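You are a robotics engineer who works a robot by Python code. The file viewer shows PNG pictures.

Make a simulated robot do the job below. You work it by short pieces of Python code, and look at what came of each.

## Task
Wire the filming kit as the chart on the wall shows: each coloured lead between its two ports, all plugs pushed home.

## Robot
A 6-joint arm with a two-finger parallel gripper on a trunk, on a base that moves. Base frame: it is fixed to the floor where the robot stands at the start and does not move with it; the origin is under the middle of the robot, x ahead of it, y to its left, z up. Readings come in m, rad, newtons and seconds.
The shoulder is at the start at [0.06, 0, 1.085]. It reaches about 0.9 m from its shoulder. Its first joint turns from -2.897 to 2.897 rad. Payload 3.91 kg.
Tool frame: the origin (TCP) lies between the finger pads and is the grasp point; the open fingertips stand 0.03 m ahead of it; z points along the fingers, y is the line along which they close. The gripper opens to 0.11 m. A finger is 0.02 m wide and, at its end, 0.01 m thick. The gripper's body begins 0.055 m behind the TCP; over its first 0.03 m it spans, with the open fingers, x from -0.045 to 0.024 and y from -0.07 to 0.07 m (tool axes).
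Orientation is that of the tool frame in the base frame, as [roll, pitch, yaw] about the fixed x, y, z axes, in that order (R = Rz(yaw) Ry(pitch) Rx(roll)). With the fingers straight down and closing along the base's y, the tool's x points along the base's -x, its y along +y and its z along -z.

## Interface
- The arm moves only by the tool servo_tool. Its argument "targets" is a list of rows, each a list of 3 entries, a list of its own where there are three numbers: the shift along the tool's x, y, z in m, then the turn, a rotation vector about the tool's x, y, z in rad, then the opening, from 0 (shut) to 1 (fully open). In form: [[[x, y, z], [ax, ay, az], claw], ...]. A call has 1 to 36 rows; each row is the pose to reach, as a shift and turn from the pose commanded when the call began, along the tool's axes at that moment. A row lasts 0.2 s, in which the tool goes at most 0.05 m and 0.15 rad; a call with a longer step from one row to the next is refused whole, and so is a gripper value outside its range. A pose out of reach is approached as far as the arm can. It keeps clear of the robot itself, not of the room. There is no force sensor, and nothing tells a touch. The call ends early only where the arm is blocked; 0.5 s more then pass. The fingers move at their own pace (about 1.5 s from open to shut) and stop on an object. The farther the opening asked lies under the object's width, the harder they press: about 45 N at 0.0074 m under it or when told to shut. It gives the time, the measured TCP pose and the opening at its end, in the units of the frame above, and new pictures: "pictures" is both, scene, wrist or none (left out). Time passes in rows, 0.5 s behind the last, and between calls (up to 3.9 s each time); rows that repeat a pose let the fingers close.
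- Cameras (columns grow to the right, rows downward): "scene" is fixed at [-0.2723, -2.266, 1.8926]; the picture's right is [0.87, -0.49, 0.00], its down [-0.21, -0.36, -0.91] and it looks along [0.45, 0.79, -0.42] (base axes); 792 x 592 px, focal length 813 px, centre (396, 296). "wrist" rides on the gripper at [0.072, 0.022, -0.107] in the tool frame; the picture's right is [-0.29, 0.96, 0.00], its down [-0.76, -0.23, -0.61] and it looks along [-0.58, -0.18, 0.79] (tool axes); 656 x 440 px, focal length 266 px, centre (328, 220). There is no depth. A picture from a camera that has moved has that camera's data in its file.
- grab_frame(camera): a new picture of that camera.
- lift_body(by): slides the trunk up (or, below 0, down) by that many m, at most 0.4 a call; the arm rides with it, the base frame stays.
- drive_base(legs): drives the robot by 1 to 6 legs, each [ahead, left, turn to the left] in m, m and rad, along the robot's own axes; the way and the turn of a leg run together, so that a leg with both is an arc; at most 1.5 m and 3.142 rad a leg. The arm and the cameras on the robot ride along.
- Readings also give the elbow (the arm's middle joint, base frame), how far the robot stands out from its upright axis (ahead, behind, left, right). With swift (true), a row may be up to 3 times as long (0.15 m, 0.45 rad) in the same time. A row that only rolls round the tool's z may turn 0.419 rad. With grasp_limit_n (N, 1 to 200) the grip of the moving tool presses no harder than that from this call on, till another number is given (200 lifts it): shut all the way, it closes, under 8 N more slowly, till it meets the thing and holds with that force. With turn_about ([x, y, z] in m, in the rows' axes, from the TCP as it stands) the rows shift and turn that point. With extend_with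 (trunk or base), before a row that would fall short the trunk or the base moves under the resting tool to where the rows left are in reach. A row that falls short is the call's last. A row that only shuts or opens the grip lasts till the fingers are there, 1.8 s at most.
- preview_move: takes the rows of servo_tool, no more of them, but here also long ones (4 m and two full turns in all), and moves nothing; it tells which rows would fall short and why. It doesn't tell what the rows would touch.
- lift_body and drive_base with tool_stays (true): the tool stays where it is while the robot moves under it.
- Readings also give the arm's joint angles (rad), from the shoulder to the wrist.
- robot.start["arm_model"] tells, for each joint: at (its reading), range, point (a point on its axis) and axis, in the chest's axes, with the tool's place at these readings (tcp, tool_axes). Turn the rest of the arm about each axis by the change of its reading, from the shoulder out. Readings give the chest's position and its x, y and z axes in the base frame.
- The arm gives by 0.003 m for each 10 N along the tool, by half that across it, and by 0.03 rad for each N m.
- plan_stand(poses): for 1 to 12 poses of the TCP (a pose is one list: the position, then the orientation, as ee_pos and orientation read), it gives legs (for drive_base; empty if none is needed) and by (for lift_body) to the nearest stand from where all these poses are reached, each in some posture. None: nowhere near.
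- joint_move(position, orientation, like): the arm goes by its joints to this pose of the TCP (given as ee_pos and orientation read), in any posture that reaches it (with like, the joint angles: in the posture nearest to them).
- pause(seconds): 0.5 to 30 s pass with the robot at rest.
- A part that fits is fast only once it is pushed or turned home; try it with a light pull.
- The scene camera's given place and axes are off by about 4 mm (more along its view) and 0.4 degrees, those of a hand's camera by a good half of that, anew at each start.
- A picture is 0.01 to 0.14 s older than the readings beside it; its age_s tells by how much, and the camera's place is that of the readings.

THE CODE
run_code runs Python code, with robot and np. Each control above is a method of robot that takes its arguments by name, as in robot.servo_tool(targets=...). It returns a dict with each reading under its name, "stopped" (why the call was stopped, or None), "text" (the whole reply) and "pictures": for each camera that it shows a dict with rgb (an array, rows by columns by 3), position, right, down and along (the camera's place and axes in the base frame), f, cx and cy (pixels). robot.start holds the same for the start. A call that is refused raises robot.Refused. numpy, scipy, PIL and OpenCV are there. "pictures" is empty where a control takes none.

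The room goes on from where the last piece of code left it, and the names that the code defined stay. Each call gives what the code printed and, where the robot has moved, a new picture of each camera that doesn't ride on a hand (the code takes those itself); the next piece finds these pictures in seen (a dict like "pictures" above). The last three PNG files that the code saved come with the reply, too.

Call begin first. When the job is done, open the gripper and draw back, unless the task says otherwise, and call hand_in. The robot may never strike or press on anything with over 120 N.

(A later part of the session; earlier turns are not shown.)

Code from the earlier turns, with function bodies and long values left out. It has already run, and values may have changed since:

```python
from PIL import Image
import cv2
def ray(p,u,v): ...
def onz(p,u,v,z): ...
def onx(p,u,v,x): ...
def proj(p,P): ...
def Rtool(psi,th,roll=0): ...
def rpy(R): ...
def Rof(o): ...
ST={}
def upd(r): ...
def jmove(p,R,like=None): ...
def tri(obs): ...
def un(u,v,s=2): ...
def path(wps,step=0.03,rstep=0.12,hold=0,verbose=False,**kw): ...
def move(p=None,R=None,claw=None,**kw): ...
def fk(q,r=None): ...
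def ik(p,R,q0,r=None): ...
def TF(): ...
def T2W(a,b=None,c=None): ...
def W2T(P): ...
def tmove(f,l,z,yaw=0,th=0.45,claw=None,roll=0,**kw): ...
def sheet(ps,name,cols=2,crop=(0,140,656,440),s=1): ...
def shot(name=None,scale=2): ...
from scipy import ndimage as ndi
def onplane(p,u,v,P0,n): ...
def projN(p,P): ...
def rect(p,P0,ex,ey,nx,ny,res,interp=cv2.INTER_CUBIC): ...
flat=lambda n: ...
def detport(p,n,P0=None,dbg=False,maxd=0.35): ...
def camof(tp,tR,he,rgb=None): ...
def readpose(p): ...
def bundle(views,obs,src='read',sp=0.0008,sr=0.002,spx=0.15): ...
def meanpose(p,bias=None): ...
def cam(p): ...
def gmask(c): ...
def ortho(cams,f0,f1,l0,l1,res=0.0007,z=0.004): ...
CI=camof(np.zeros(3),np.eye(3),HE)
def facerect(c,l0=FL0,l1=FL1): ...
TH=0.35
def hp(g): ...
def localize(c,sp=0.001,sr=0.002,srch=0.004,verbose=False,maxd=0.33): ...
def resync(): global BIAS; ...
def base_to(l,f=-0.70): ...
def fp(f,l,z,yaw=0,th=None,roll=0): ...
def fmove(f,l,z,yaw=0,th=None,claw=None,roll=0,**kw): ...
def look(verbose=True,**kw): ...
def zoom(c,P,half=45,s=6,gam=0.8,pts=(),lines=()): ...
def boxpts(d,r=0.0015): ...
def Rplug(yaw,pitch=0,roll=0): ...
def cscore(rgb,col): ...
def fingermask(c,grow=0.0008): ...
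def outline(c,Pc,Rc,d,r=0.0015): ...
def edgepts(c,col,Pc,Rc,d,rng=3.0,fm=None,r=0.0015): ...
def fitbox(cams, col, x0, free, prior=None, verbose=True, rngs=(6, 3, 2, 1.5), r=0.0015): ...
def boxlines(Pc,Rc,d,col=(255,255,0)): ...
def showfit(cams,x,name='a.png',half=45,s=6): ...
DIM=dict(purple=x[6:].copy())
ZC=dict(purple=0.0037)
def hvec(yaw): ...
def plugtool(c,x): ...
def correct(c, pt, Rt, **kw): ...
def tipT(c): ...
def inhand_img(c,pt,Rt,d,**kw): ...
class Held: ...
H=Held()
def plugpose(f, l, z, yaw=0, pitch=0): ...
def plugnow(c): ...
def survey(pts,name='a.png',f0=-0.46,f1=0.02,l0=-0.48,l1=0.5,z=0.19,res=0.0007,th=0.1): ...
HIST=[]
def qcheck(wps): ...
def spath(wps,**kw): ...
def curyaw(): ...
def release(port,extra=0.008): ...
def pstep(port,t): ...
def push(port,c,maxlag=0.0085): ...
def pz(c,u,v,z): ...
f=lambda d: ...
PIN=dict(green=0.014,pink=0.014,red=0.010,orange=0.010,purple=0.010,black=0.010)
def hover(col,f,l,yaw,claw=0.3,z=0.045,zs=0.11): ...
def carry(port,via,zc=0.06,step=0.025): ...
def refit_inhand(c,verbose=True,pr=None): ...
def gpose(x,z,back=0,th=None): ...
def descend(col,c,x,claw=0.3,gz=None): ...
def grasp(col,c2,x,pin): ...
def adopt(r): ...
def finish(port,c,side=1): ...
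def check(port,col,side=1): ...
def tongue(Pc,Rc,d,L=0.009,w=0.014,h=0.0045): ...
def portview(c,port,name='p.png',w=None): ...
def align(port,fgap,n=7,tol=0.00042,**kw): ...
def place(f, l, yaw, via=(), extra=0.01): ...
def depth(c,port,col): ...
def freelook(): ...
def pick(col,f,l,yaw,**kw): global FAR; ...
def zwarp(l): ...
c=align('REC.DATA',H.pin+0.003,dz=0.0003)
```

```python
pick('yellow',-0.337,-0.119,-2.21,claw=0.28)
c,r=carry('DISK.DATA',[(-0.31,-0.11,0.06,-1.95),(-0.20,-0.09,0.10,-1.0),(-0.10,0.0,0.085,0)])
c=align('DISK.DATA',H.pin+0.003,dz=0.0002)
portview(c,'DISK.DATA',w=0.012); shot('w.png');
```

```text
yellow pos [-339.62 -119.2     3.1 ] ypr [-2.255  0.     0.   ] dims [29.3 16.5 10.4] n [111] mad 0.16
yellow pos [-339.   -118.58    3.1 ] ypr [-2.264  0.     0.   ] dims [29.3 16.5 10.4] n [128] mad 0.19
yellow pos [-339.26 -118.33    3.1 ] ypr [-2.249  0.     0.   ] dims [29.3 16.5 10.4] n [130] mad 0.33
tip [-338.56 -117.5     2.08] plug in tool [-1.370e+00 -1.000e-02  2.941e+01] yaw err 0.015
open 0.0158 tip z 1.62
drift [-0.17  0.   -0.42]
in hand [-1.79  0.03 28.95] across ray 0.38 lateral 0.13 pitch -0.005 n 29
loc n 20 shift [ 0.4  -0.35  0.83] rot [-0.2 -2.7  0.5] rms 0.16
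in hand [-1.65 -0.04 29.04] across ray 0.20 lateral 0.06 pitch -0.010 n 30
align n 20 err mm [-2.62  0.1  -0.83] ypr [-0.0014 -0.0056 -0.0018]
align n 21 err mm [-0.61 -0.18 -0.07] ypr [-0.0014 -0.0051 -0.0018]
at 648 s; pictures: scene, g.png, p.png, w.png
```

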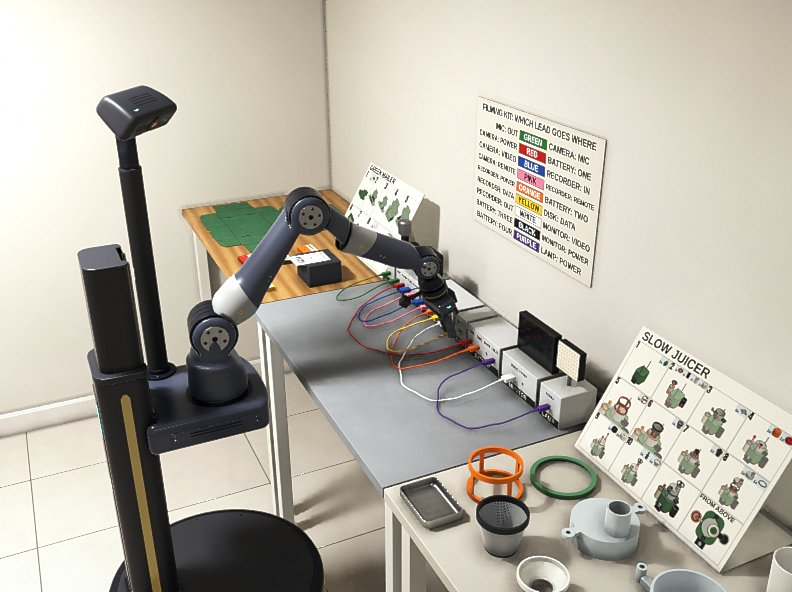

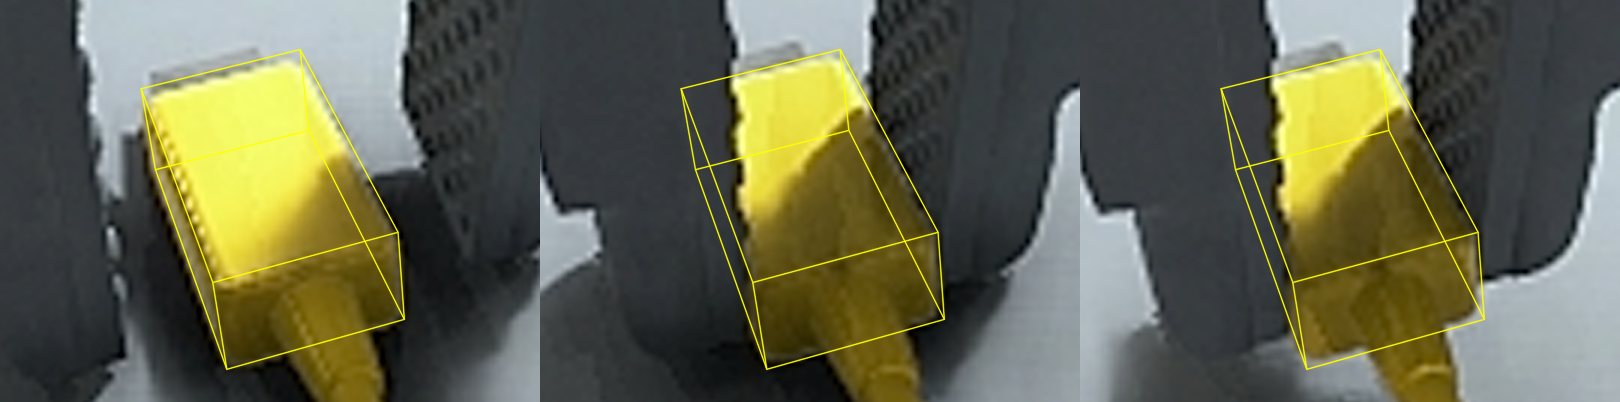

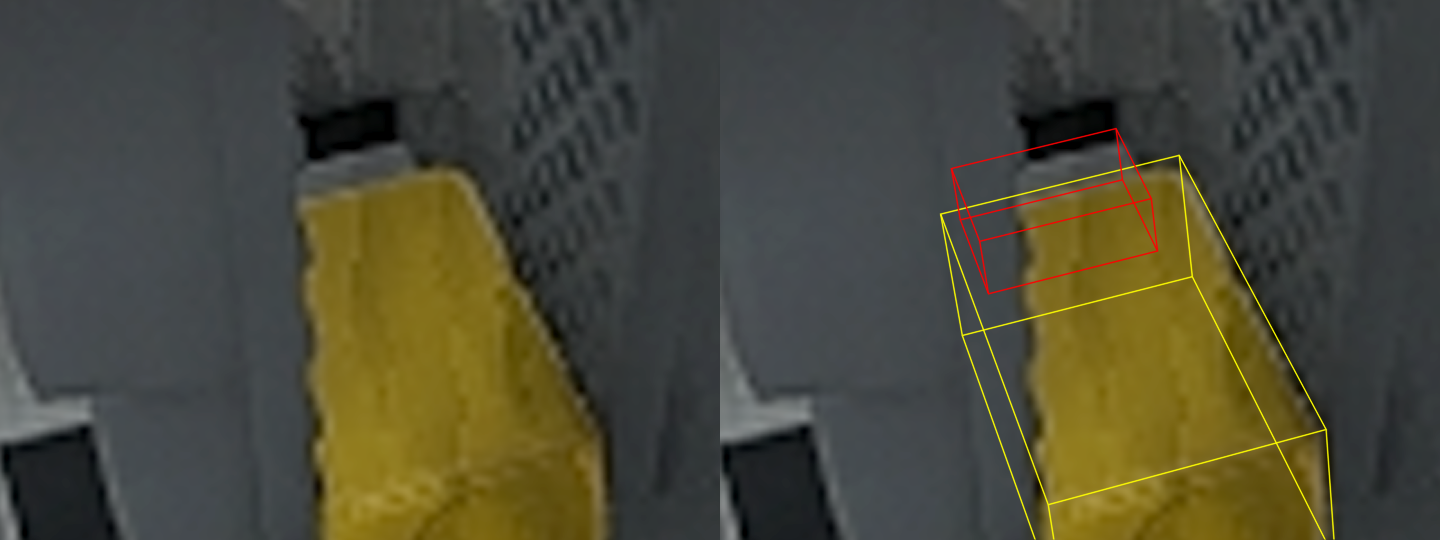

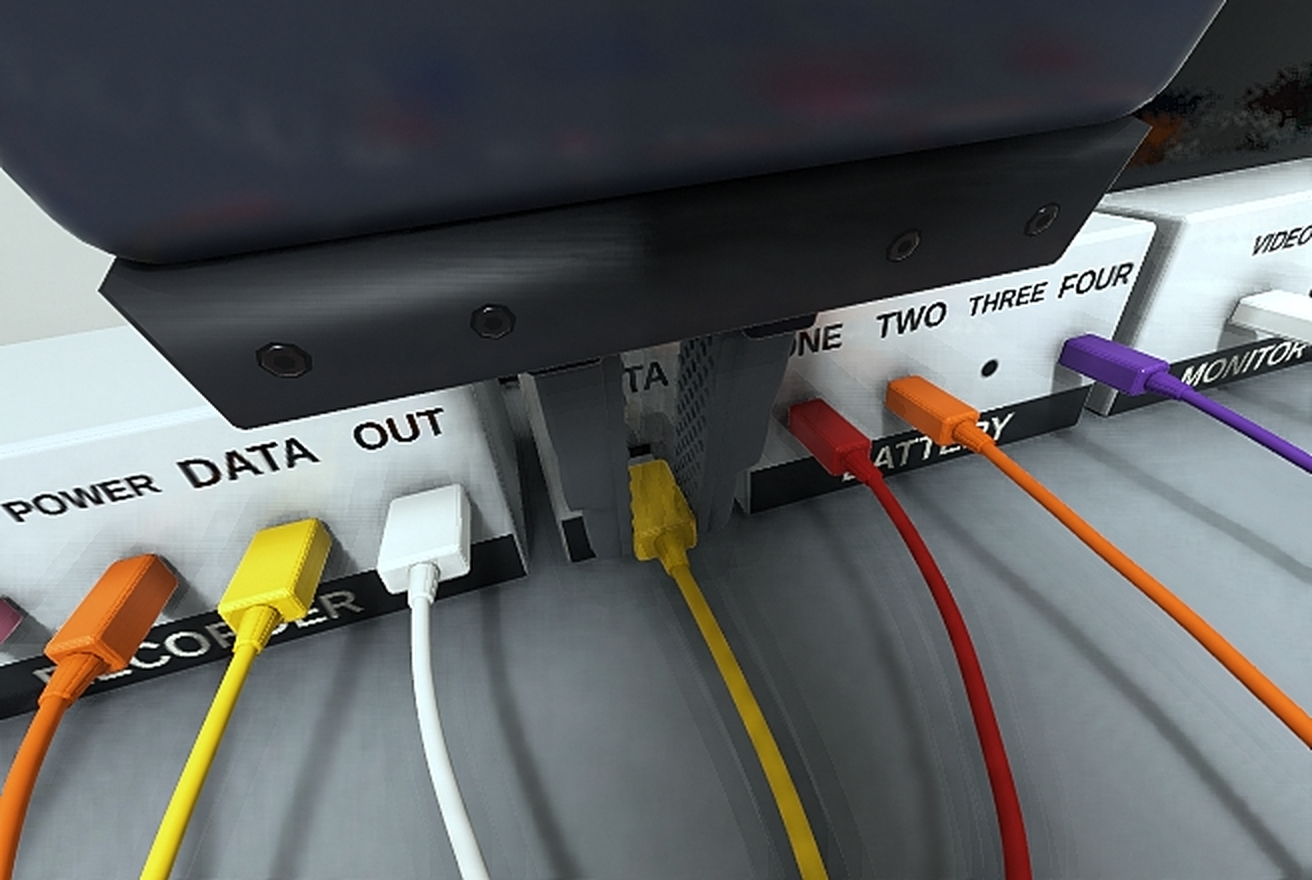

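```python
if finish('DISK.DATA',c,side=1):
    V=[]
    spath([(*fp(-0.15,0.1,0.16,-0.5,0.3),1.0),(*fp(-0.25,0.25,0.13,-1.6,0.3),1.0),(*fp(-0.30,0.26,0.10,-1.9,0.55),1.0)],step=0.035,hold=2,verbose=True); V.append(cam(shot('w.png')))
    print(ST['r']['text'])
```

```text
cmd -8.0 front -8.68  l -0.47 z 0.47 [-0.0015 -0.0041 -0.0018] 19
 cmd -5.5 front -7.33  l -0.36 z 0.51 [-0.0017 -0.0005 -0.0017] 19
 cmd -3.0 front -6.03  l -0.18 z 0.51 [-0.0006  0.0002 -0.0013] 18
 cmd -0.5 front -4.97  l -0.18 z 0.52 [-0.0002  0.0032 -0.0006] 19
 cmd 3.5 front -0.75  l -0.11 z 0.52 [-0.0002  0.0041 -0.0011] 20
 cmd 5.0 front -0.69  l -0.13 z 0.54 [ 0.0001  0.0066 -0.0009] 19
in hand [-1.61 -0.07 29.06] across ray 0.17 lateral 0.03 pitch -0.010 n 30
seated True
DISK.DATA yellow centre at -15.23 mm from the face n 84
t 660.9 p [ 0.5653 -0.3702  0.9765] err mm [-0.9  0.2 -0.7] rot [ 0.0034 -0.0048  0.0035] open 0.1101 q [-0.667  0.623  0.     1.375 -0.29   1.611  2.623]
time_s: 660.9
ee_pos: [0.5653, -0.3702, 0.9765]
orientation: [3.138, 0.545, 1.163]
opening: 0.1101
joint angles: [-0.667, 0.623, 0.0, 1.375, -0.29, 1.611, 2.623]
elbow: [0.3634, -0.4361, 1.322]
joints allow a turn about the tool's z of: [0.349, -5.585]
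trunk travel left (down, up): [-0.446, 0.144]
robot x, y, heading: [0.1486, -0.5375, -0.079]
stands out: [0.499, 0.296, 0.365, 0.296]
chest position: [0.1458, -0.5336, 1.0056]
chest axes: [[0.9968, -0.0795, -0.0006], [0.0795, 0.9968, -0.0011], [0.0007, 0.001, 1.0]]
at 661 s; pictures: scene, p.png, c.png, w.png
```

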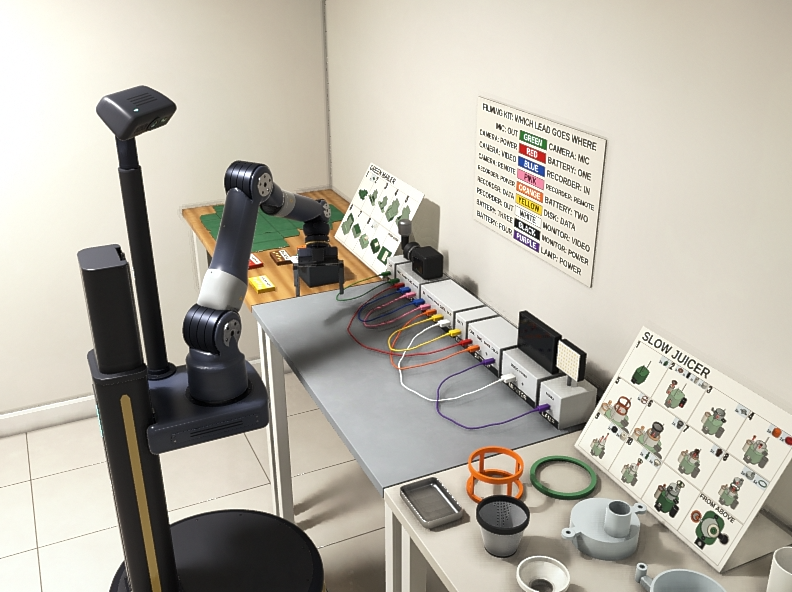

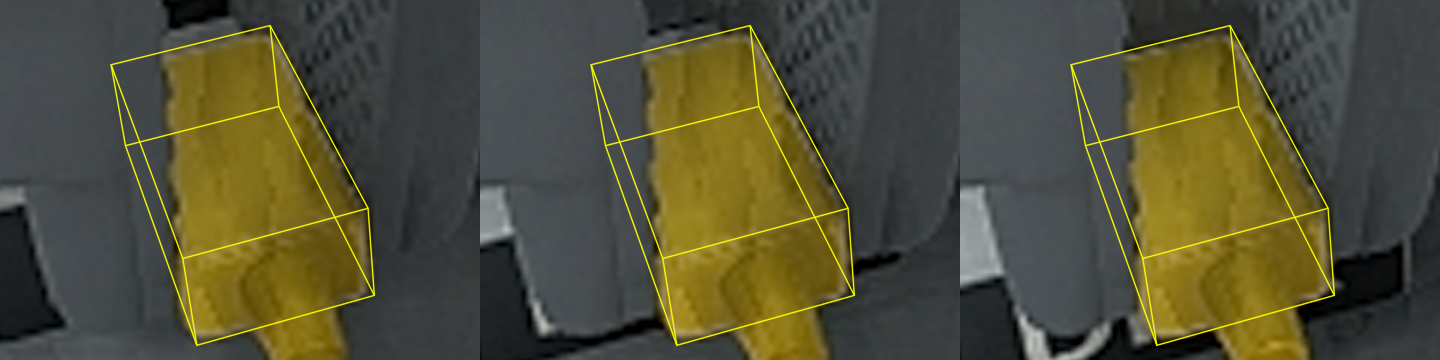

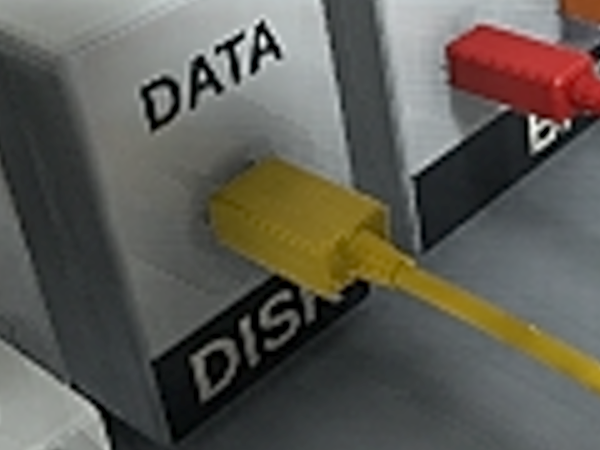

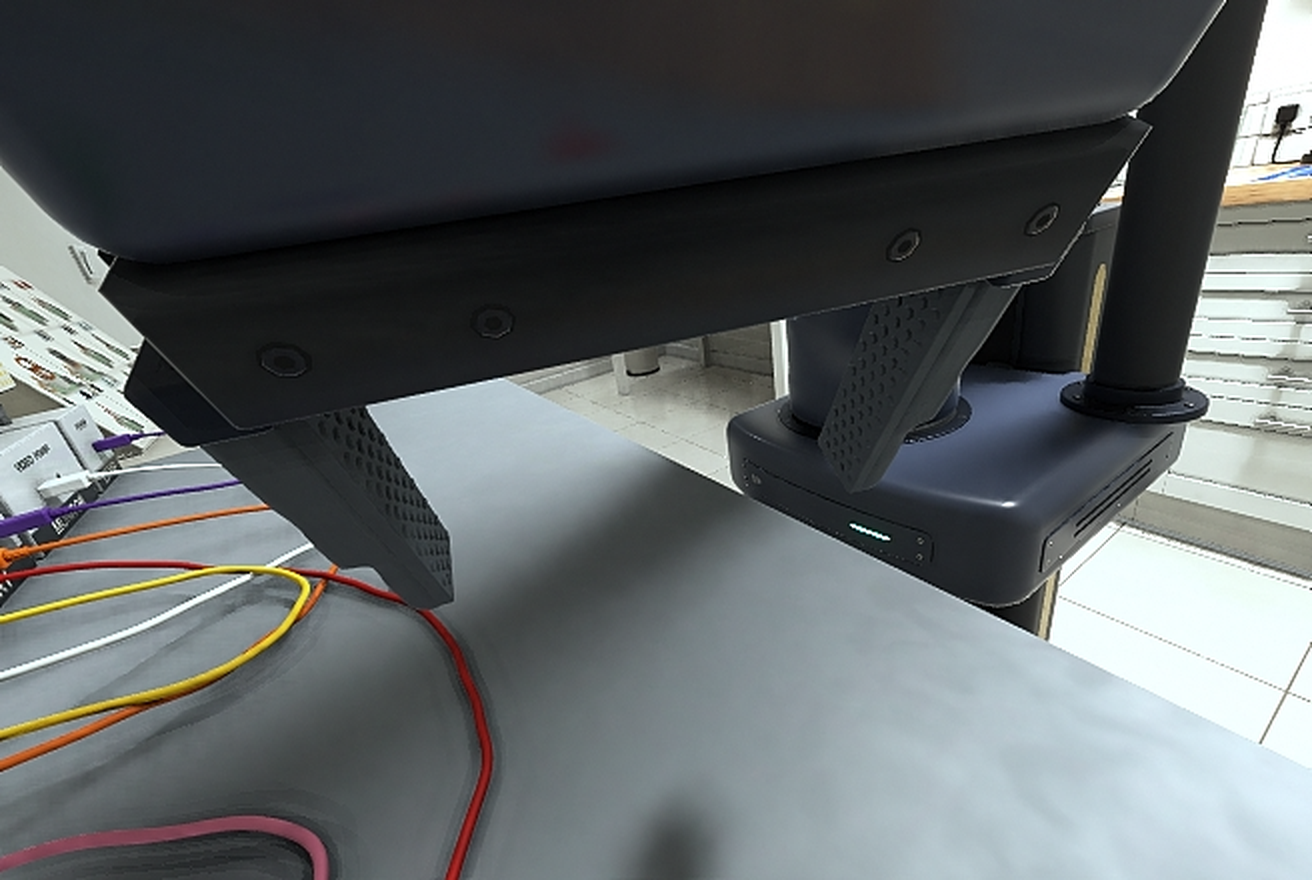

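```python
spath([(*fp(-0.385,0.33,0.10,-1.75,0.5),0.0)],step=0.035,hold=2,verbose=True); V.append(cam(shot('w.png')))
Image.fromarray(V[0]['rgb']).rotate(180).crop((350,170,620,330)).resize((1350,800),Image.LANCZOS).point(lambda v:255*(v/255)**0.6).save('a.png')
```

```text
t 662.6 p [ 0.4828 -0.2939  0.9768] err mm [-1.7  0.4 -1.1] rot [0.0033 0.0006 0.0008] open 0.0477 q [-0.92   0.552  0.     1.471 -0.216  1.569  2.721]
at 663 s; pictures: scene, w.png, a.png
```

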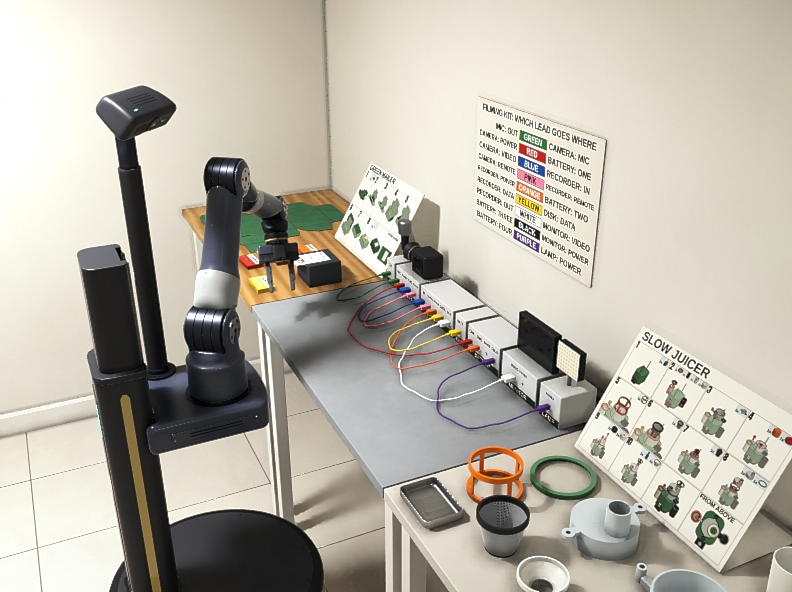

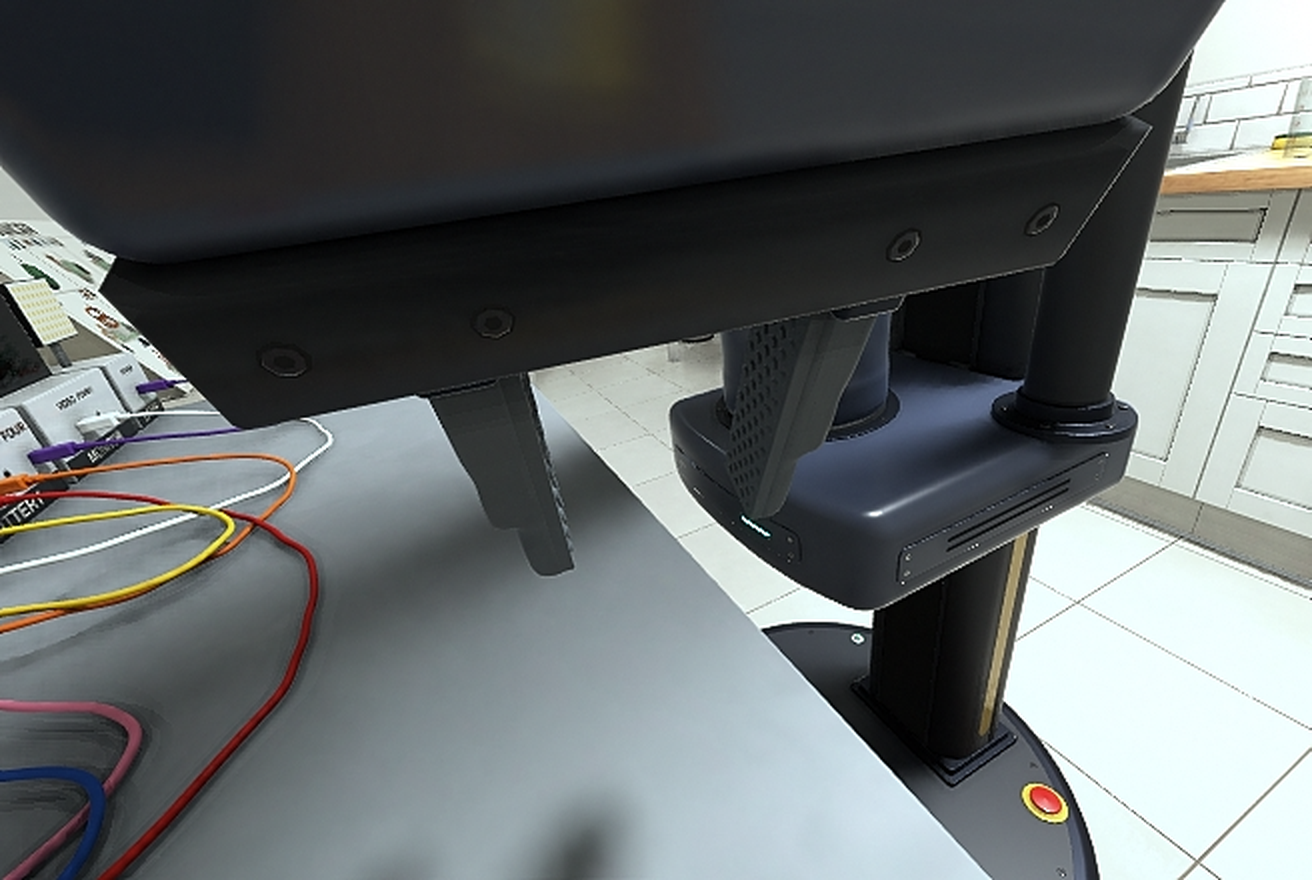

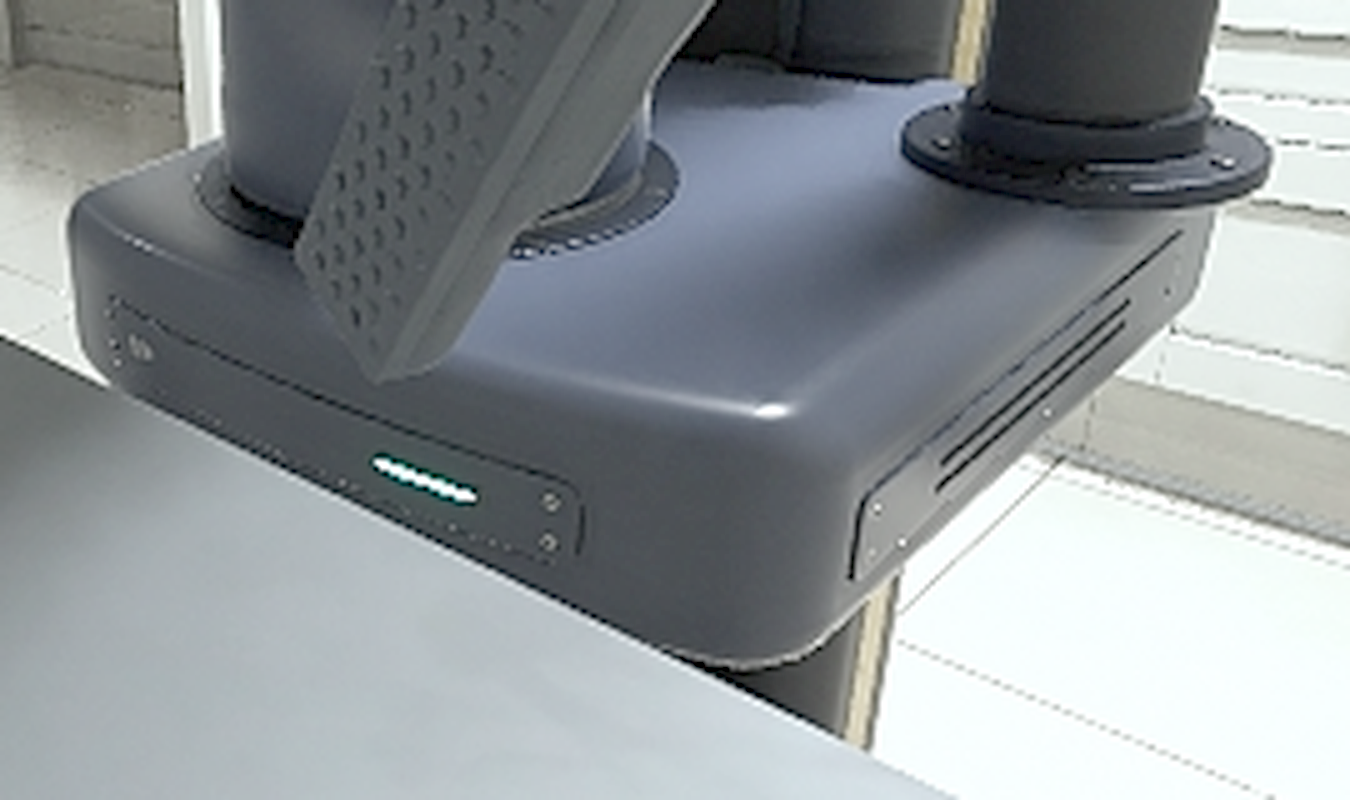

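```python
ch=np.array(ST['r']['chest position']); C=np.array(ST['r']['chest axes']).T
for nm,a,b in [('led',(870,531),(756,527)),('screw top',(920,541),(790,538)),('screw low',(919,557),(790,557)),('bottom corner',(1000,606),(865,609))]:
    P,e=tri([(V[0],*un(*a)),(V[1],*un(*b))]); print(nm,(C.T@(P-ch)).round(3),W2T(P).round(3),e)
# finger outline at x=+0.01 (pictures at opening 0.0332 and 0)
def f4(u,v): return (500-u/4,270-v/4)
for nm,u,v in [('L tip outer',497,445),('L step low',470,358),('L step outer',435,360),('L top outer',335,97),('R step outer',965,220),('R step low',920,255),('R top outer',1040,5)]:
    print(nm,(onx(CI,*f4(u,v),0.01)*1000).round(1))
for nm,u,v in [('closed L step',597,320),('closed R step',825,265),('closed L top',550,45),('closed R top',868,10)]:
    print(nm,(onx(CI,*f4(u,v),0.01)*1000).round(1))
print((onx(CI,*un(125,390),0.012)*1000).round(1),(onx(CI,*un(185,445),0.012)*1000).round(1))
```

```text
led [ 0.175  0.087 -0.212] [-0.526  0.166 -0.058] [array([-0.08, -0.32]), array([0.03, 0.32])]
screw top [ 0.171  0.123 -0.205] [-0.53   0.201 -0.051] [array([0.16, 0.65]), array([-0.05, -0.64])]
screw low [ 0.173  0.124 -0.218] [-0.529  0.202 -0.064] [array([-0.1 , -0.35]), array([0.03, 0.34])]
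bottom corner [ 0.14   0.163 -0.253] [-0.561  0.241 -0.1  ] [array([0.15, 0.45]), array([-0.05, -0.44])]
L tip outer [10.  27.8 23.9]
L step low [10.  27.6  1.4]
L step outer [10.  31.2 -0. ]
L top outer [ 10.   31.1 -41.6]
R step outer [ 10.  -31.5  -0.9]
R step low [ 10.  -26.8   4.4]
R top outer [ 10.  -31.3 -34.7]
closed L step [10.  13.2  0.3]
closed R step [ 10.  -14.1   1.1]
closed L top [ 10.   14.2 -42.4]
closed R top [ 10.  -13.5 -38.7]
[ 12.   69.2 -55.2] [ 12.   69.6 -44.5]
at 663 s; pictures: none, as the robot has not moved
```

```python
spath([(*fp(-0.33,0.25,0.20,-0.9,0.2),0.5),(*fp(-0.28,0.08,0.22,0,0.15),0.5)],step=0.04)
r=upd(robot.lift_body(by=0.14)); resync(); print(r['trunk travel left (down, up)'],r['chest position'])
base_to(0.06,f=-0.565); HIST.clear()
print(ST['r']['text'])
```

```text
[-0.586, 0.004] [0.1458, -0.5345, 1.1438]
base [-0.5643  0.0606  0.2923] None tcp [-0.149   0.0615  0.3885]
time_s: 671.1
ee_pos: [0.6946, -0.5947, 1.2401]
orientation: [-3.139, 0.148, 3.058]
opening: 0.0555
joint angles: [-0.005, 0.066, 0.0, 1.613, -0.002, 1.312, 0.01]
elbow: [0.3333, -0.5687, 1.5082]
trunk travel left (down, up): [-0.584, 0.006]
robot x, y, heading: [0.2797, -0.5605, -0.082]
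stands out: [0.452, 0.296, 0.296, 0.296]
chest position: [0.2806, -0.5623, 1.1439]
chest axes: [[0.9968, -0.0796, -0.0004], [0.0796, 0.9968, -0.0004], [0.0004, 0.0004, 1.0]]
at 671 s; pictures: scene
```

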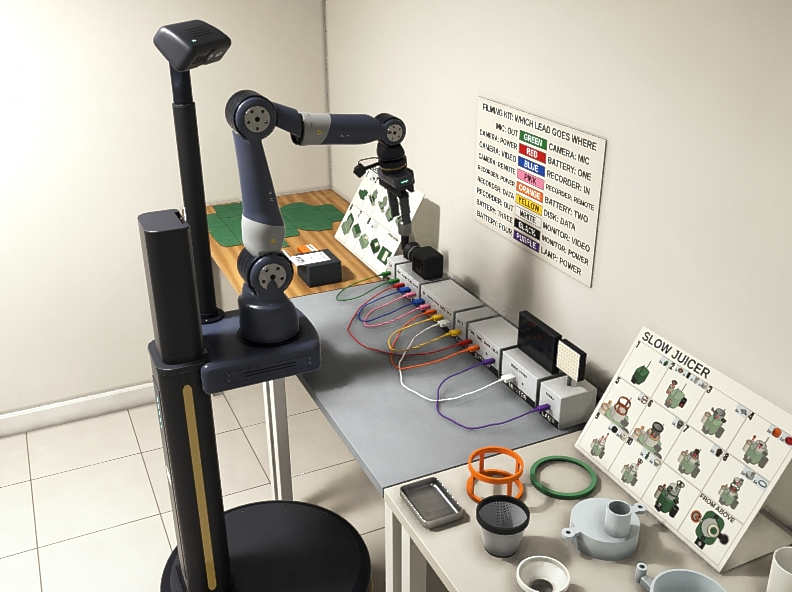

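```python
FAR=True; CH=[]
for f_,l,z in [(0.06,0.16,0.34),(0.06,0.04,0.33),(0.06,-0.08,0.34),(0.10,0.04,0.27)]:
    spath([(*fp(f_,l,z,0,1.0),0.0)],step=0.035,hold=3); CH.append(freelook())
sift=cv2.SIFT_create(); kd=[]
for c in CH:
    m=np.zeros((440,656),np.uint8); m[:175]=255; m[120:,270:390]=0
    kd.append(sift.detectAndCompute(cv2.cvtColor(c['rgb'],cv2.COLOR_RGB2GRAY),m))
bf=cv2.BFMatcher()
for i,j in [(0,1),(1,2),(0,2),(1,3)]:
    ms=[a for a,b in bf.knnMatch(kd[i][1],kd[j][1],k=2) if a.distance<0.75*b.distance]; Ps=[]
    for m in ms:
        a=np.array(kd[i][0][m.queryIdx].pt)+0.25; b=np.array(kd[j][0][m.trainIdx].pt)+0.25
        P,e=tri([(CH[i],*a),(CH[j],*b)]); t=W2T(P)
        if np.abs(e).max()<1.2 and 0.16<t[0]<0.25: Ps.append(t)
    Ps=np.array(Ps); print(i,j,len(Ps),np.percentile(Ps[:,0],[25,50,75]).round(4) if len(Ps) else None, Ps[:,2].mean().round(3) if len(Ps) else None)
sheet(CH,'a.png')
```

```text
qcheck: err 0.0002 margin 0.9 step 0.99 j6 0.07 q [ 0.06  0.32  0.    1.76  0.67  0.08 -0.7 ]
Traceback (most recent call last):
  File "code76", line 4, in <module>
    spath([(*fp(f_,l,z,0,1.0),0.0)],step=0.035,hold=3); CH.append(freelook())
    ~~~~~^^^^^^^^^^^^^^^^^^^^^^^^^^^^^^^^^^^^^^^^^^^^^
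  File "code27", line 24, in spath
    if not qcheck(wps): raise RuntimeError('path not ok')
                        ^^^^^^^^^^^^^^^^^^^^^^^^^^^^^^^^^
RuntimeError: path not ok
at 674 s; pictures: scene
```

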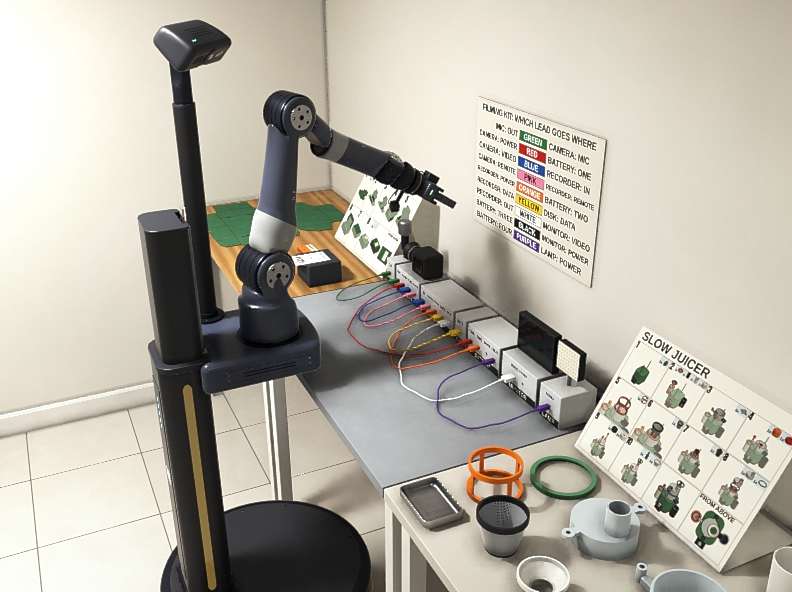

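```python
print(ST['q']); CH=[]
for f_,l,z in [(0.09,0.16,0.39),(0.09,0.05,0.39),(0.09,-0.06,0.39),(0.11,0.05,0.32)]:
    spath([(*fp(f_,l,z,0,0.7),0.0)],step=0.035,hold=3); CH.append(freelook())
sift=cv2.SIFT_create(); kd=[]
for c in CH:
    m=np.zeros((440,656),np.uint8); m[:215]=255; m[150:,270:390]=0
    kd.append(sift.detectAndCompute(cv2.cvtColor(c['rgb'],cv2.COLOR_RGB2GRAY),m))
bf=cv2.BFMatcher()
for i,j in [(0,1),(1,2),(0,2),(1,3)]:
    ms=[a for a,b in bf.knnMatch(kd[i][1],kd[j][1],k=2) if a.distance<0.75*b.distance]; Ps=[]
    for m in ms:
        a=np.array(kd[i][0][m.queryIdx].pt)+0.25; b=np.array(kd[j][0][m.trainIdx].pt)+0.25
        P,e=tri([(CH[i],*a),(CH[j],*b)]); t=W2T(P)
        if np.abs(e).max()<1.2 and 0.16<t[0]<0.25: Ps.append(t)
    Ps=np.array(Ps); print(i,j,len(Ps),np.percentile(Ps[:,0],[25,50,75]).round(4) if len(Ps) else None, Ps[:,2].mean().round(3) if len(Ps) else None)
sheet(CH,'a.png')
```

```text
[-0.264  0.34   0.     1.696 -1.072  0.251  1.201]
0 1 104 [0.1975 0.1985 0.1995] 0.283
1 2 151 [0.2018 0.202  0.2022] 0.292
0 2 84 [0.1998 0.2003 0.2005] 0.292
1 3 155 [0.1998 0.2002 0.2006] 0.288
at 680 s; pictures: scene, a.png
```

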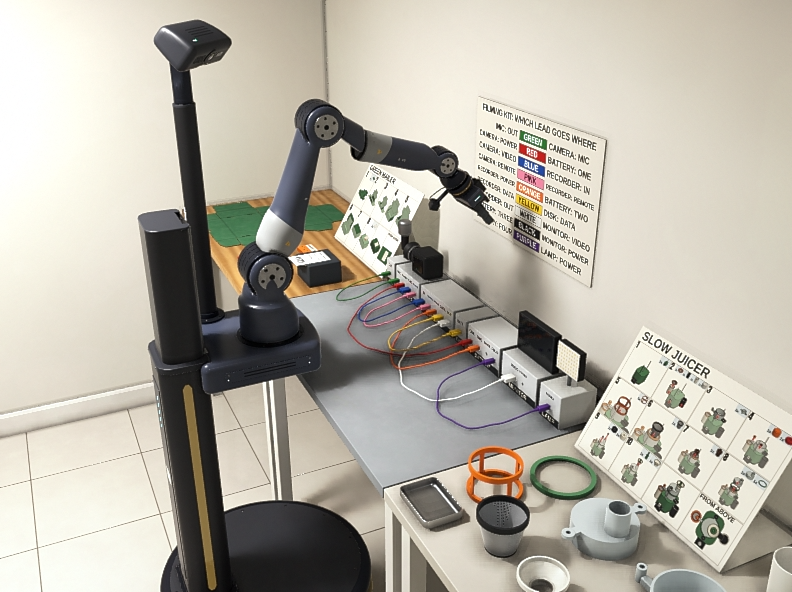

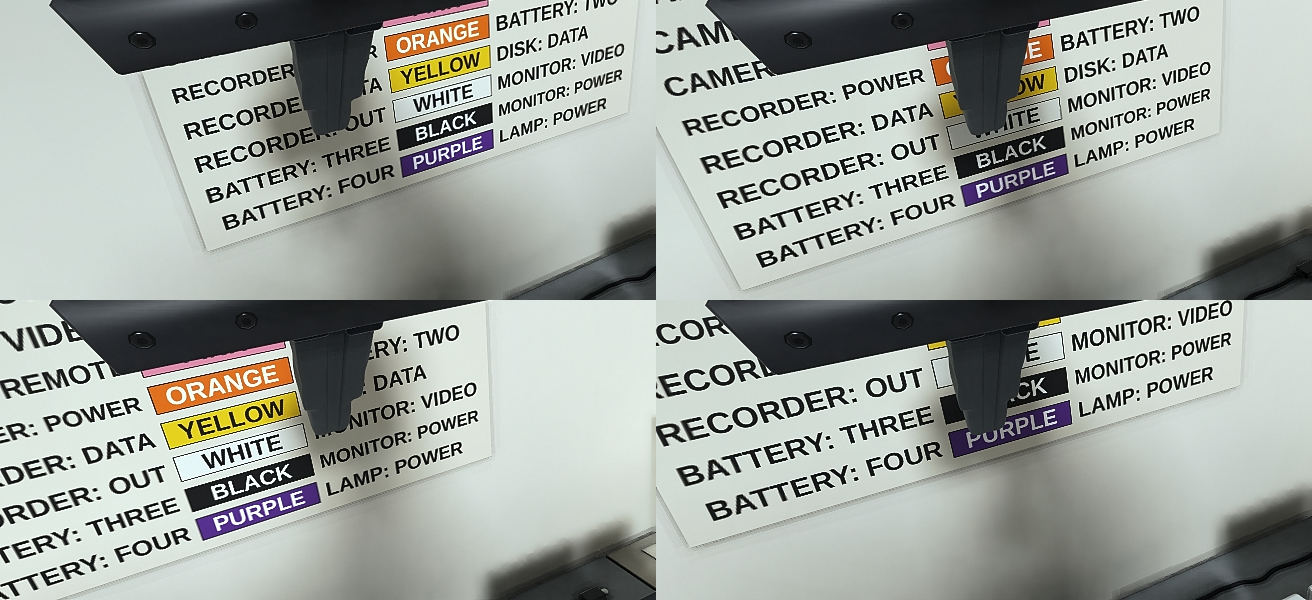

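```python
Y90=np.pi/2; G=[]; HIST.clear()
spath([(*fp(0.04,0.05,0.24,0,0.2),0.45),(*fp(0.05,0.05,0.18,Y90,0),0.45),(*fp(0.11,0.03,0.14,Y90,0),0.45,0.02)],step=0.035,hold=3,verbose=True); G.append(freelook())
spath([(*fp(0.135,0.06,0.10,Y90,0),0.45,0.012)],hold=3,verbose=True); G.append(freelook())
for i,c in enumerate(G):
    Image.fromarray((255*(c['rgb']/255.)**0.7).astype(np.uint8)).rotate(180).resize((1312,880),Image.LANCZOS).save('g%d.png'%i)
print([tipT(c).round(4) for c in G])
```

```text
t 685.4 p [ 0.9515 -0.6463  1.0208] err mm [ 1.3  0.6 -0.8] rot [-0.0009  0.0007 -0.001 ] open 0.0496 q [ 0.049  1.049  0.     0.81   0.     1.283 -1.618]
t 687.1 p [ 0.9787 -0.6187  0.9803] err mm [ 1.1  0.3 -1.3] rot [-0.0009  0.0007 -0.001 ] open 0.0496 q [ 0.002  1.18   0.     0.677  0.     1.285 -1.569]
[array([0.1108, 0.0306, 0.1388]), array([0.1356, 0.0602, 0.0989])]
at 687 s; pictures: scene, g0.png, g1.png
```

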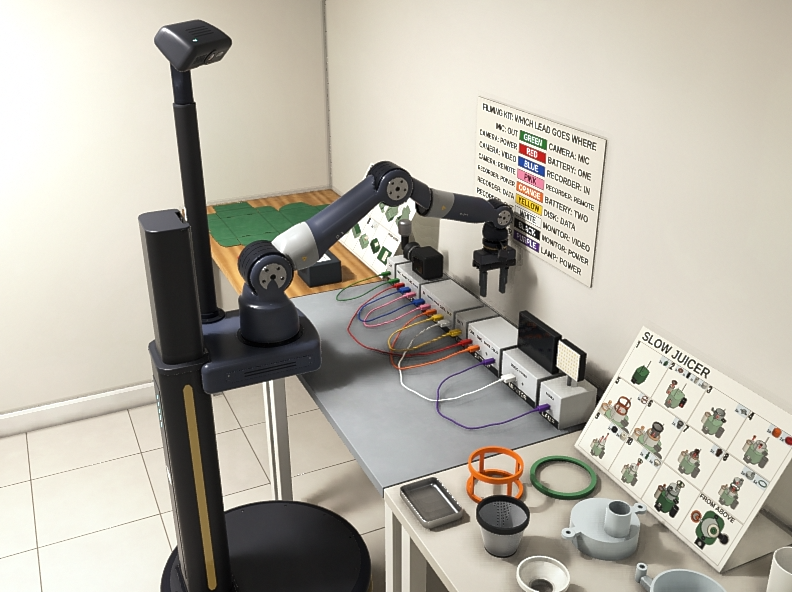

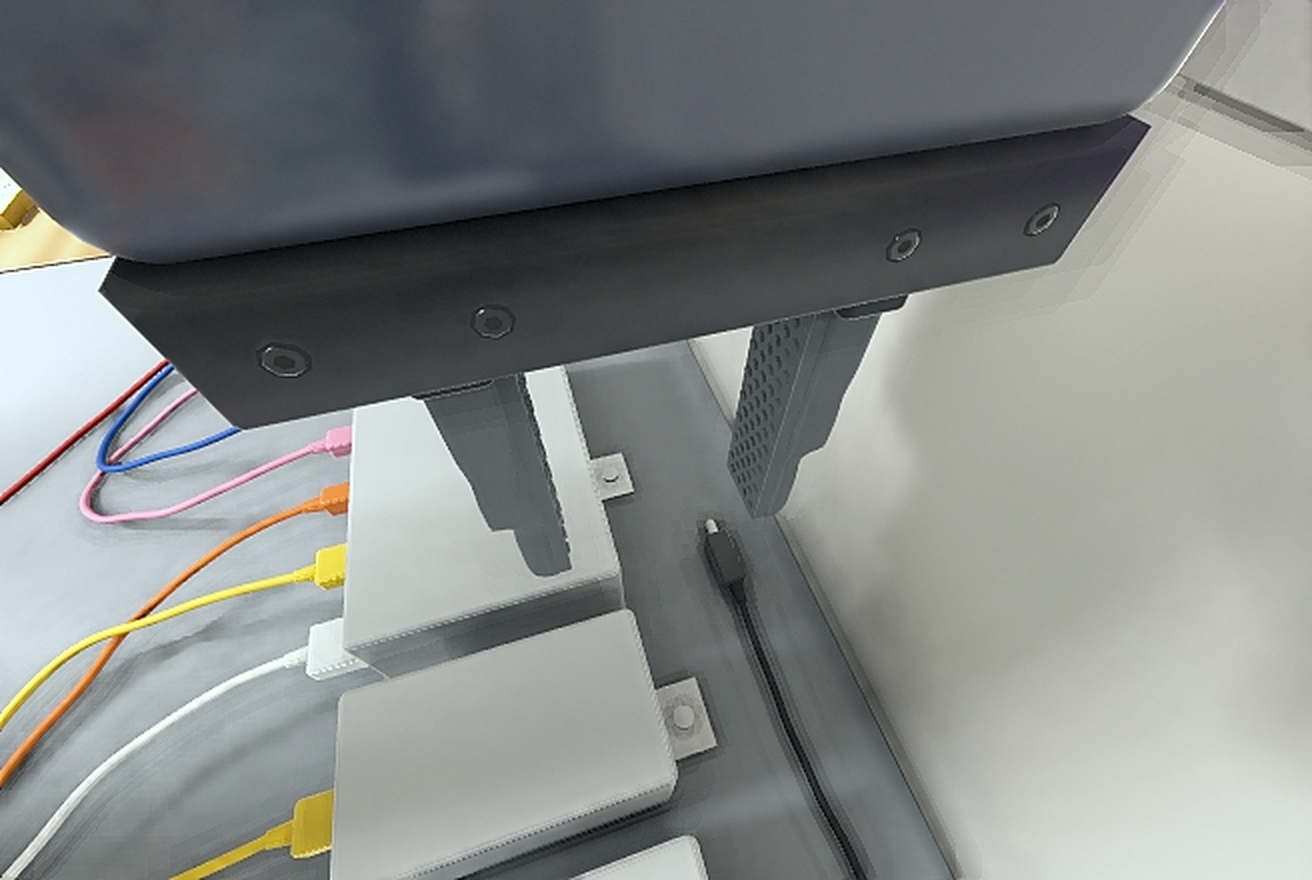

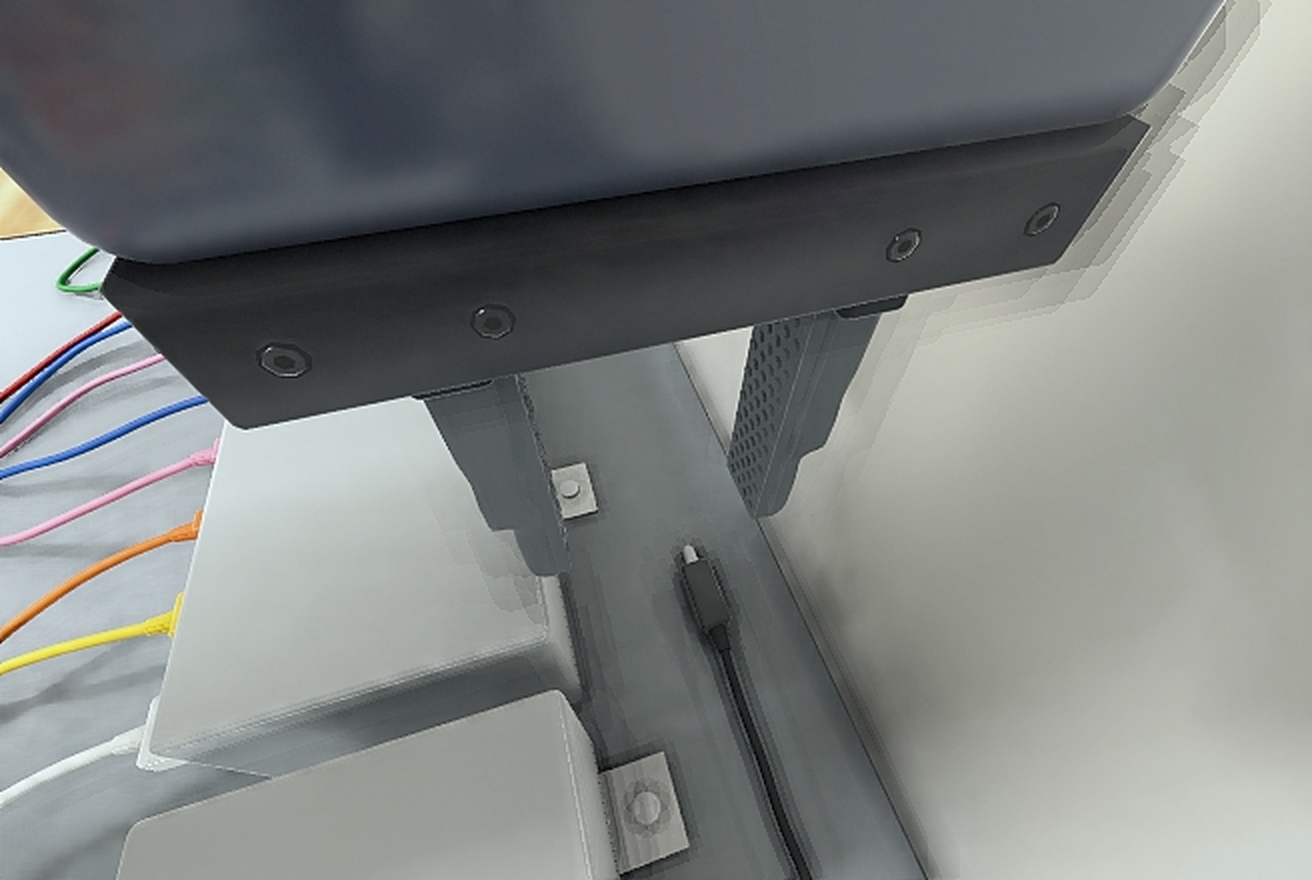

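```python
_cs=cscore
def cscore(rgb,col):
    if col=='black': return 255-rgb.astype(np.float32).mean(-1)
    return _cs(rgb,col)
import inspect
def edgepts(c,col,Pc,Rc,d,rng=3.0,fm=None,r=0.0015):
    poly,_=outline(c,Pc,Rc,d,r); S=cscore(c['rgb'],col); lum=col in('white','black')
    seg=np.roll(poly,-1,0)-poly; L=np.linalg.norm(seg,axis=1); cum=np.r_[0,np.cumsum(L)]
    ts=np.arange(0,cum[-1],1.0); k=np.searchsorted(cum,ts,'right')-1
    pts=poly[k]+seg[k]*((ts-cum[k])/L[k])[:,None]; nr=np.c_[seg[k,1],-seg[k,0]]/L[k][:,None]
    if ((pts-poly.mean(0))*nr).sum()<0: nr=-nr
    tt=np.arange(-rng-2,rng+2.01,0.25); Q=pts[:,None]+nr[:,None]*tt[None,:,None]
    prof=ndi.map_coordinates(S,[Q[...,1]-0.5,Q[...,0]-0.5],order=1,mode='nearest')
    rel=np.array([[-d[0]/2-x,np.cos(a)*rr,np.sin(a)*rr] for x,rr in[(0,0.0045),(0.014,0.003)] for a in np.linspace(0,6.28,10)])
    relh=cv2.convexHull(projN(c,rel@Rc.T+Pc)[0].astype(np.float32))
    pin=np.array([[d[0]/2+x,y,z] for x in(0,0.012) for y in(-d[1]/2+0.003,d[1]/2-0.003) for z in(-0.003,0.003)])
    pinh=cv2.convexHull(projN(c,pin@Rc.T+Pc)[0].astype(np.float32)); out=[]
    for p_,n_,pr in zip(pts,nr,prof):
        if cv2.pointPolygonTest(relh,tuple(map(float,p_)),True)>-1.0: continue
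        if col=='white' and cv2.pointPolygonTest(pinh,tuple(map(float,p_)),True)>-0.5: continue
        if not(3<p_[0]<652 and 3<p_[1]<436): continue
        if fm is not None and any(fm[int(q[1]),int(q[0])] for q in(p_,p_+n_*1.2,p_-n_*1.5)): continue
        g=-(pr[4:]-pr[:-4]); j=np.argmax(g[6:-6])+6+2
        hi=pr[max(0,j-7):j-3].mean(); lo=pr[j+4:j+8].mean()
        if not lum and (lo>0.45*hi or hi<12): continue
        if lum and hi-lo<(15 if col=='white' else 10): continue
        mid=(hi+lo)/2; w=pr[j-4:j+5]; cr=np.nonzero((w[:-1]>=mid)&(w[1:]<mid))[0]
        if len(cr)==0: continue
        a=cr[np.argmin(np.abs(cr-3.5))]; t=tt[j-4+a]+0.25*(w[a]-mid)/(w[a]-w[a+1])
        out.append(p_+n_*t)
    return np.array(out).reshape(-1,2)
for nm,a,b in [('disk back-left top',(629,610),(559,690)),('disk front-left top',(341,692),(130,824)),('tab corner',(717,744),(688,847)),('tab corner2',(694,678),(664,752)),('rec tab',(634,490),(598,512)),('pin tip',(710,520),(688,546)),('rec back-right top',(615,572),(548,636))]:
    P,e=tri([(G[0],*un(*a)),(G[1],*un(*b))]); print(nm,(W2T(P)*1000).round(1),e)
for c,pts in [(G[0],[(785,530),(955,870)]),(G[1],[(765,535),(925,870)])]:
    print('table back edge',[pz(c,*u,-0.002) for u in pts])
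print('box back',[pz(G[0],*u,0.082) for u in [(566,375),(590,460),(615,550),(640,640),(672,760)]])
print('box back foot',[pz(G[1],*u,-0.002) for u in [(581,690),(600,775),(619,870)]])
xb,E=fitbox(G,'black',[0.157,0.066,0.003,Y90,0,0,*DIM['black']],[0,1,3])
for c in G: fitbox([c],'black',xb,[0,1,3])
showfit(G,xb,half=35,s=8)
```

```text
disk back-left top [99.8 26.5 81.6] [array([0.33, 0.31]), array([-0.44, -0.45])]
disk front-left top [ 4.1 26.2 85.3] [array([0.1 , 0.18]), array([-0.13, -0.27])]
tab corner [125.  -15.2   8.1] [array([0.45, 0.19]), array([-0.58, -0.28])]
tab corner2 [125.7  14.4  -0. ] [array([0.07, 0.04]), array([-0.09, -0.05])]
rec tab [124.5 113.8  15.7] [array([-0.28, -0.46]), array([0.34, 0.56])]
pin tip [160.1  87.5   9.6] [array([0.17, 0.15]), array([-0.21, -0.18])]
rec back-right top [99.  42.2 79.7] [array([-0.28, -0.3 ]), array([0.37, 0.42])]
table back edge [array([202.2,  74.5,  -2. ]), array([201.9, -83.5,  -2. ])]
table back edge [array([200. ,  87.5,  -2. ]), array([200.4, -44.6,  -2. ])]
box back [array([101. , 147.7,  82. ]), array([101. ,  94.4,  82. ]), array([101. ,  50.2,  82. ]), array([100.9,  14.8,  82. ]), array([100.4, -22.5,  82. ])]
box back foot [array([100.1,  45.3,  -2. ]), array([100.8,  14.5,  -2. ]), array([100.6, -14.2,  -2. ])]
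black pos [157.67  66.52   3.  ] ypr [1.328 0.    0.   ] dims [29.16 12.34 10.47] n [40, 42] mad 0.51
black pos [159.16  65.88   3.  ] ypr [1.579 0.    0.   ] dims [29.16 12.34 10.47] n [43] mad 0.26
black pos [157.52  66.67   3.  ] ypr [1.328 0.    0.   ] dims [29.16 12.34 10.47] n [44] mad 0.46
at 687 s; pictures: a.png
```

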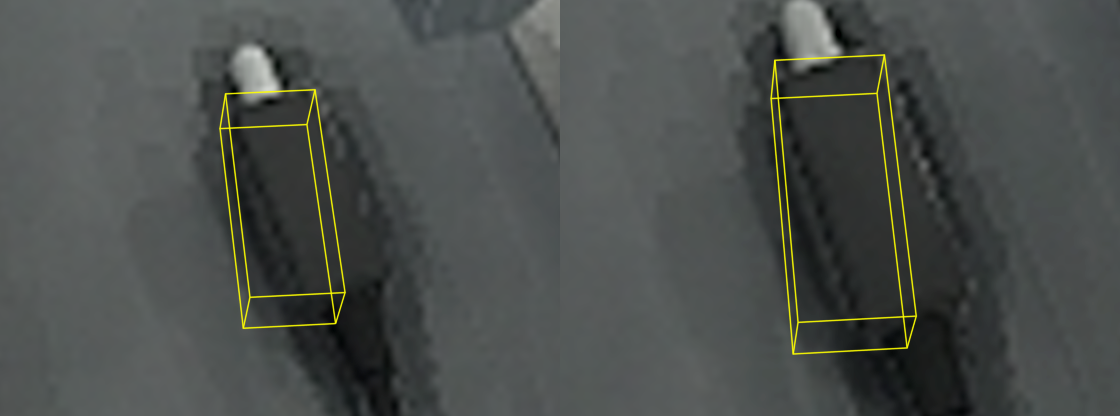

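```python
def orthoz(c,f0,l0,z,half=0.03,res=0.0001,gain=True):
    n=int(2*half/res); im,_,_=rect(c,T2W(f0,l0,z),-TF()[:,1],-TF()[:,0],n,int(n*0.6),res)
    g=im.astype(float); lo,hi=np.percentile(g,0.5),np.percentile(g,90); im=np.clip((g-lo)/(hi-lo)*220,0,255).astype(np.uint8)
    h=im.shape[0]
    for k in range(-30,31,5):
        x=int(n/2-k*0.001/res); y=int(h/2-k*0.001/res)
        cv2.line(im,(x,0),(x,10),(255,255,0),1); cv2.putText(im,'%d'%round(l0*1000+k),(x-10,24),0,0.4,(255,255,0),1)
        if 0<y<h: cv2.line(im,(0,y),(10,y),(255,255,0),1); cv2.line(im,(n-10,y),(n,y),(255,255,0),1); cv2.putText(im,'%d'%round(f0*1000+k),(12,y+4),0,0.4,(255,255,0),1)
    return im
Image.fromarray(np.vstack([np.hstack([orthoz(c,0.160,0.066,z) for c in G]) for z in (0.003,0.0082)])).save('a.png')
sc_=seen['scene']; im=cv2.resize(sc_['rgb'][195:315,445:545],None,fx=9,fy=9,interpolation=cv2.INTER_CUBIC)
c=G[1]
for y in(-0.054,0.054):
    for x in(0.024,):
        a=(proj(sc_,c['tp']+c['tR']@[x,y,-0.056])-[445,195])*9; b=(proj(sc_,c['tp']+c['tR']@[x,y,-0.25])-[445,195])*9
        cv2.line(im,tuple(a.astype(int).tolist()),tuple(b.astype(int).tolist()),(255,0,0),1)
Image.fromarray(im).save('b.png')
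```

```text
at 687 s; pictures: a.png, b.png
```

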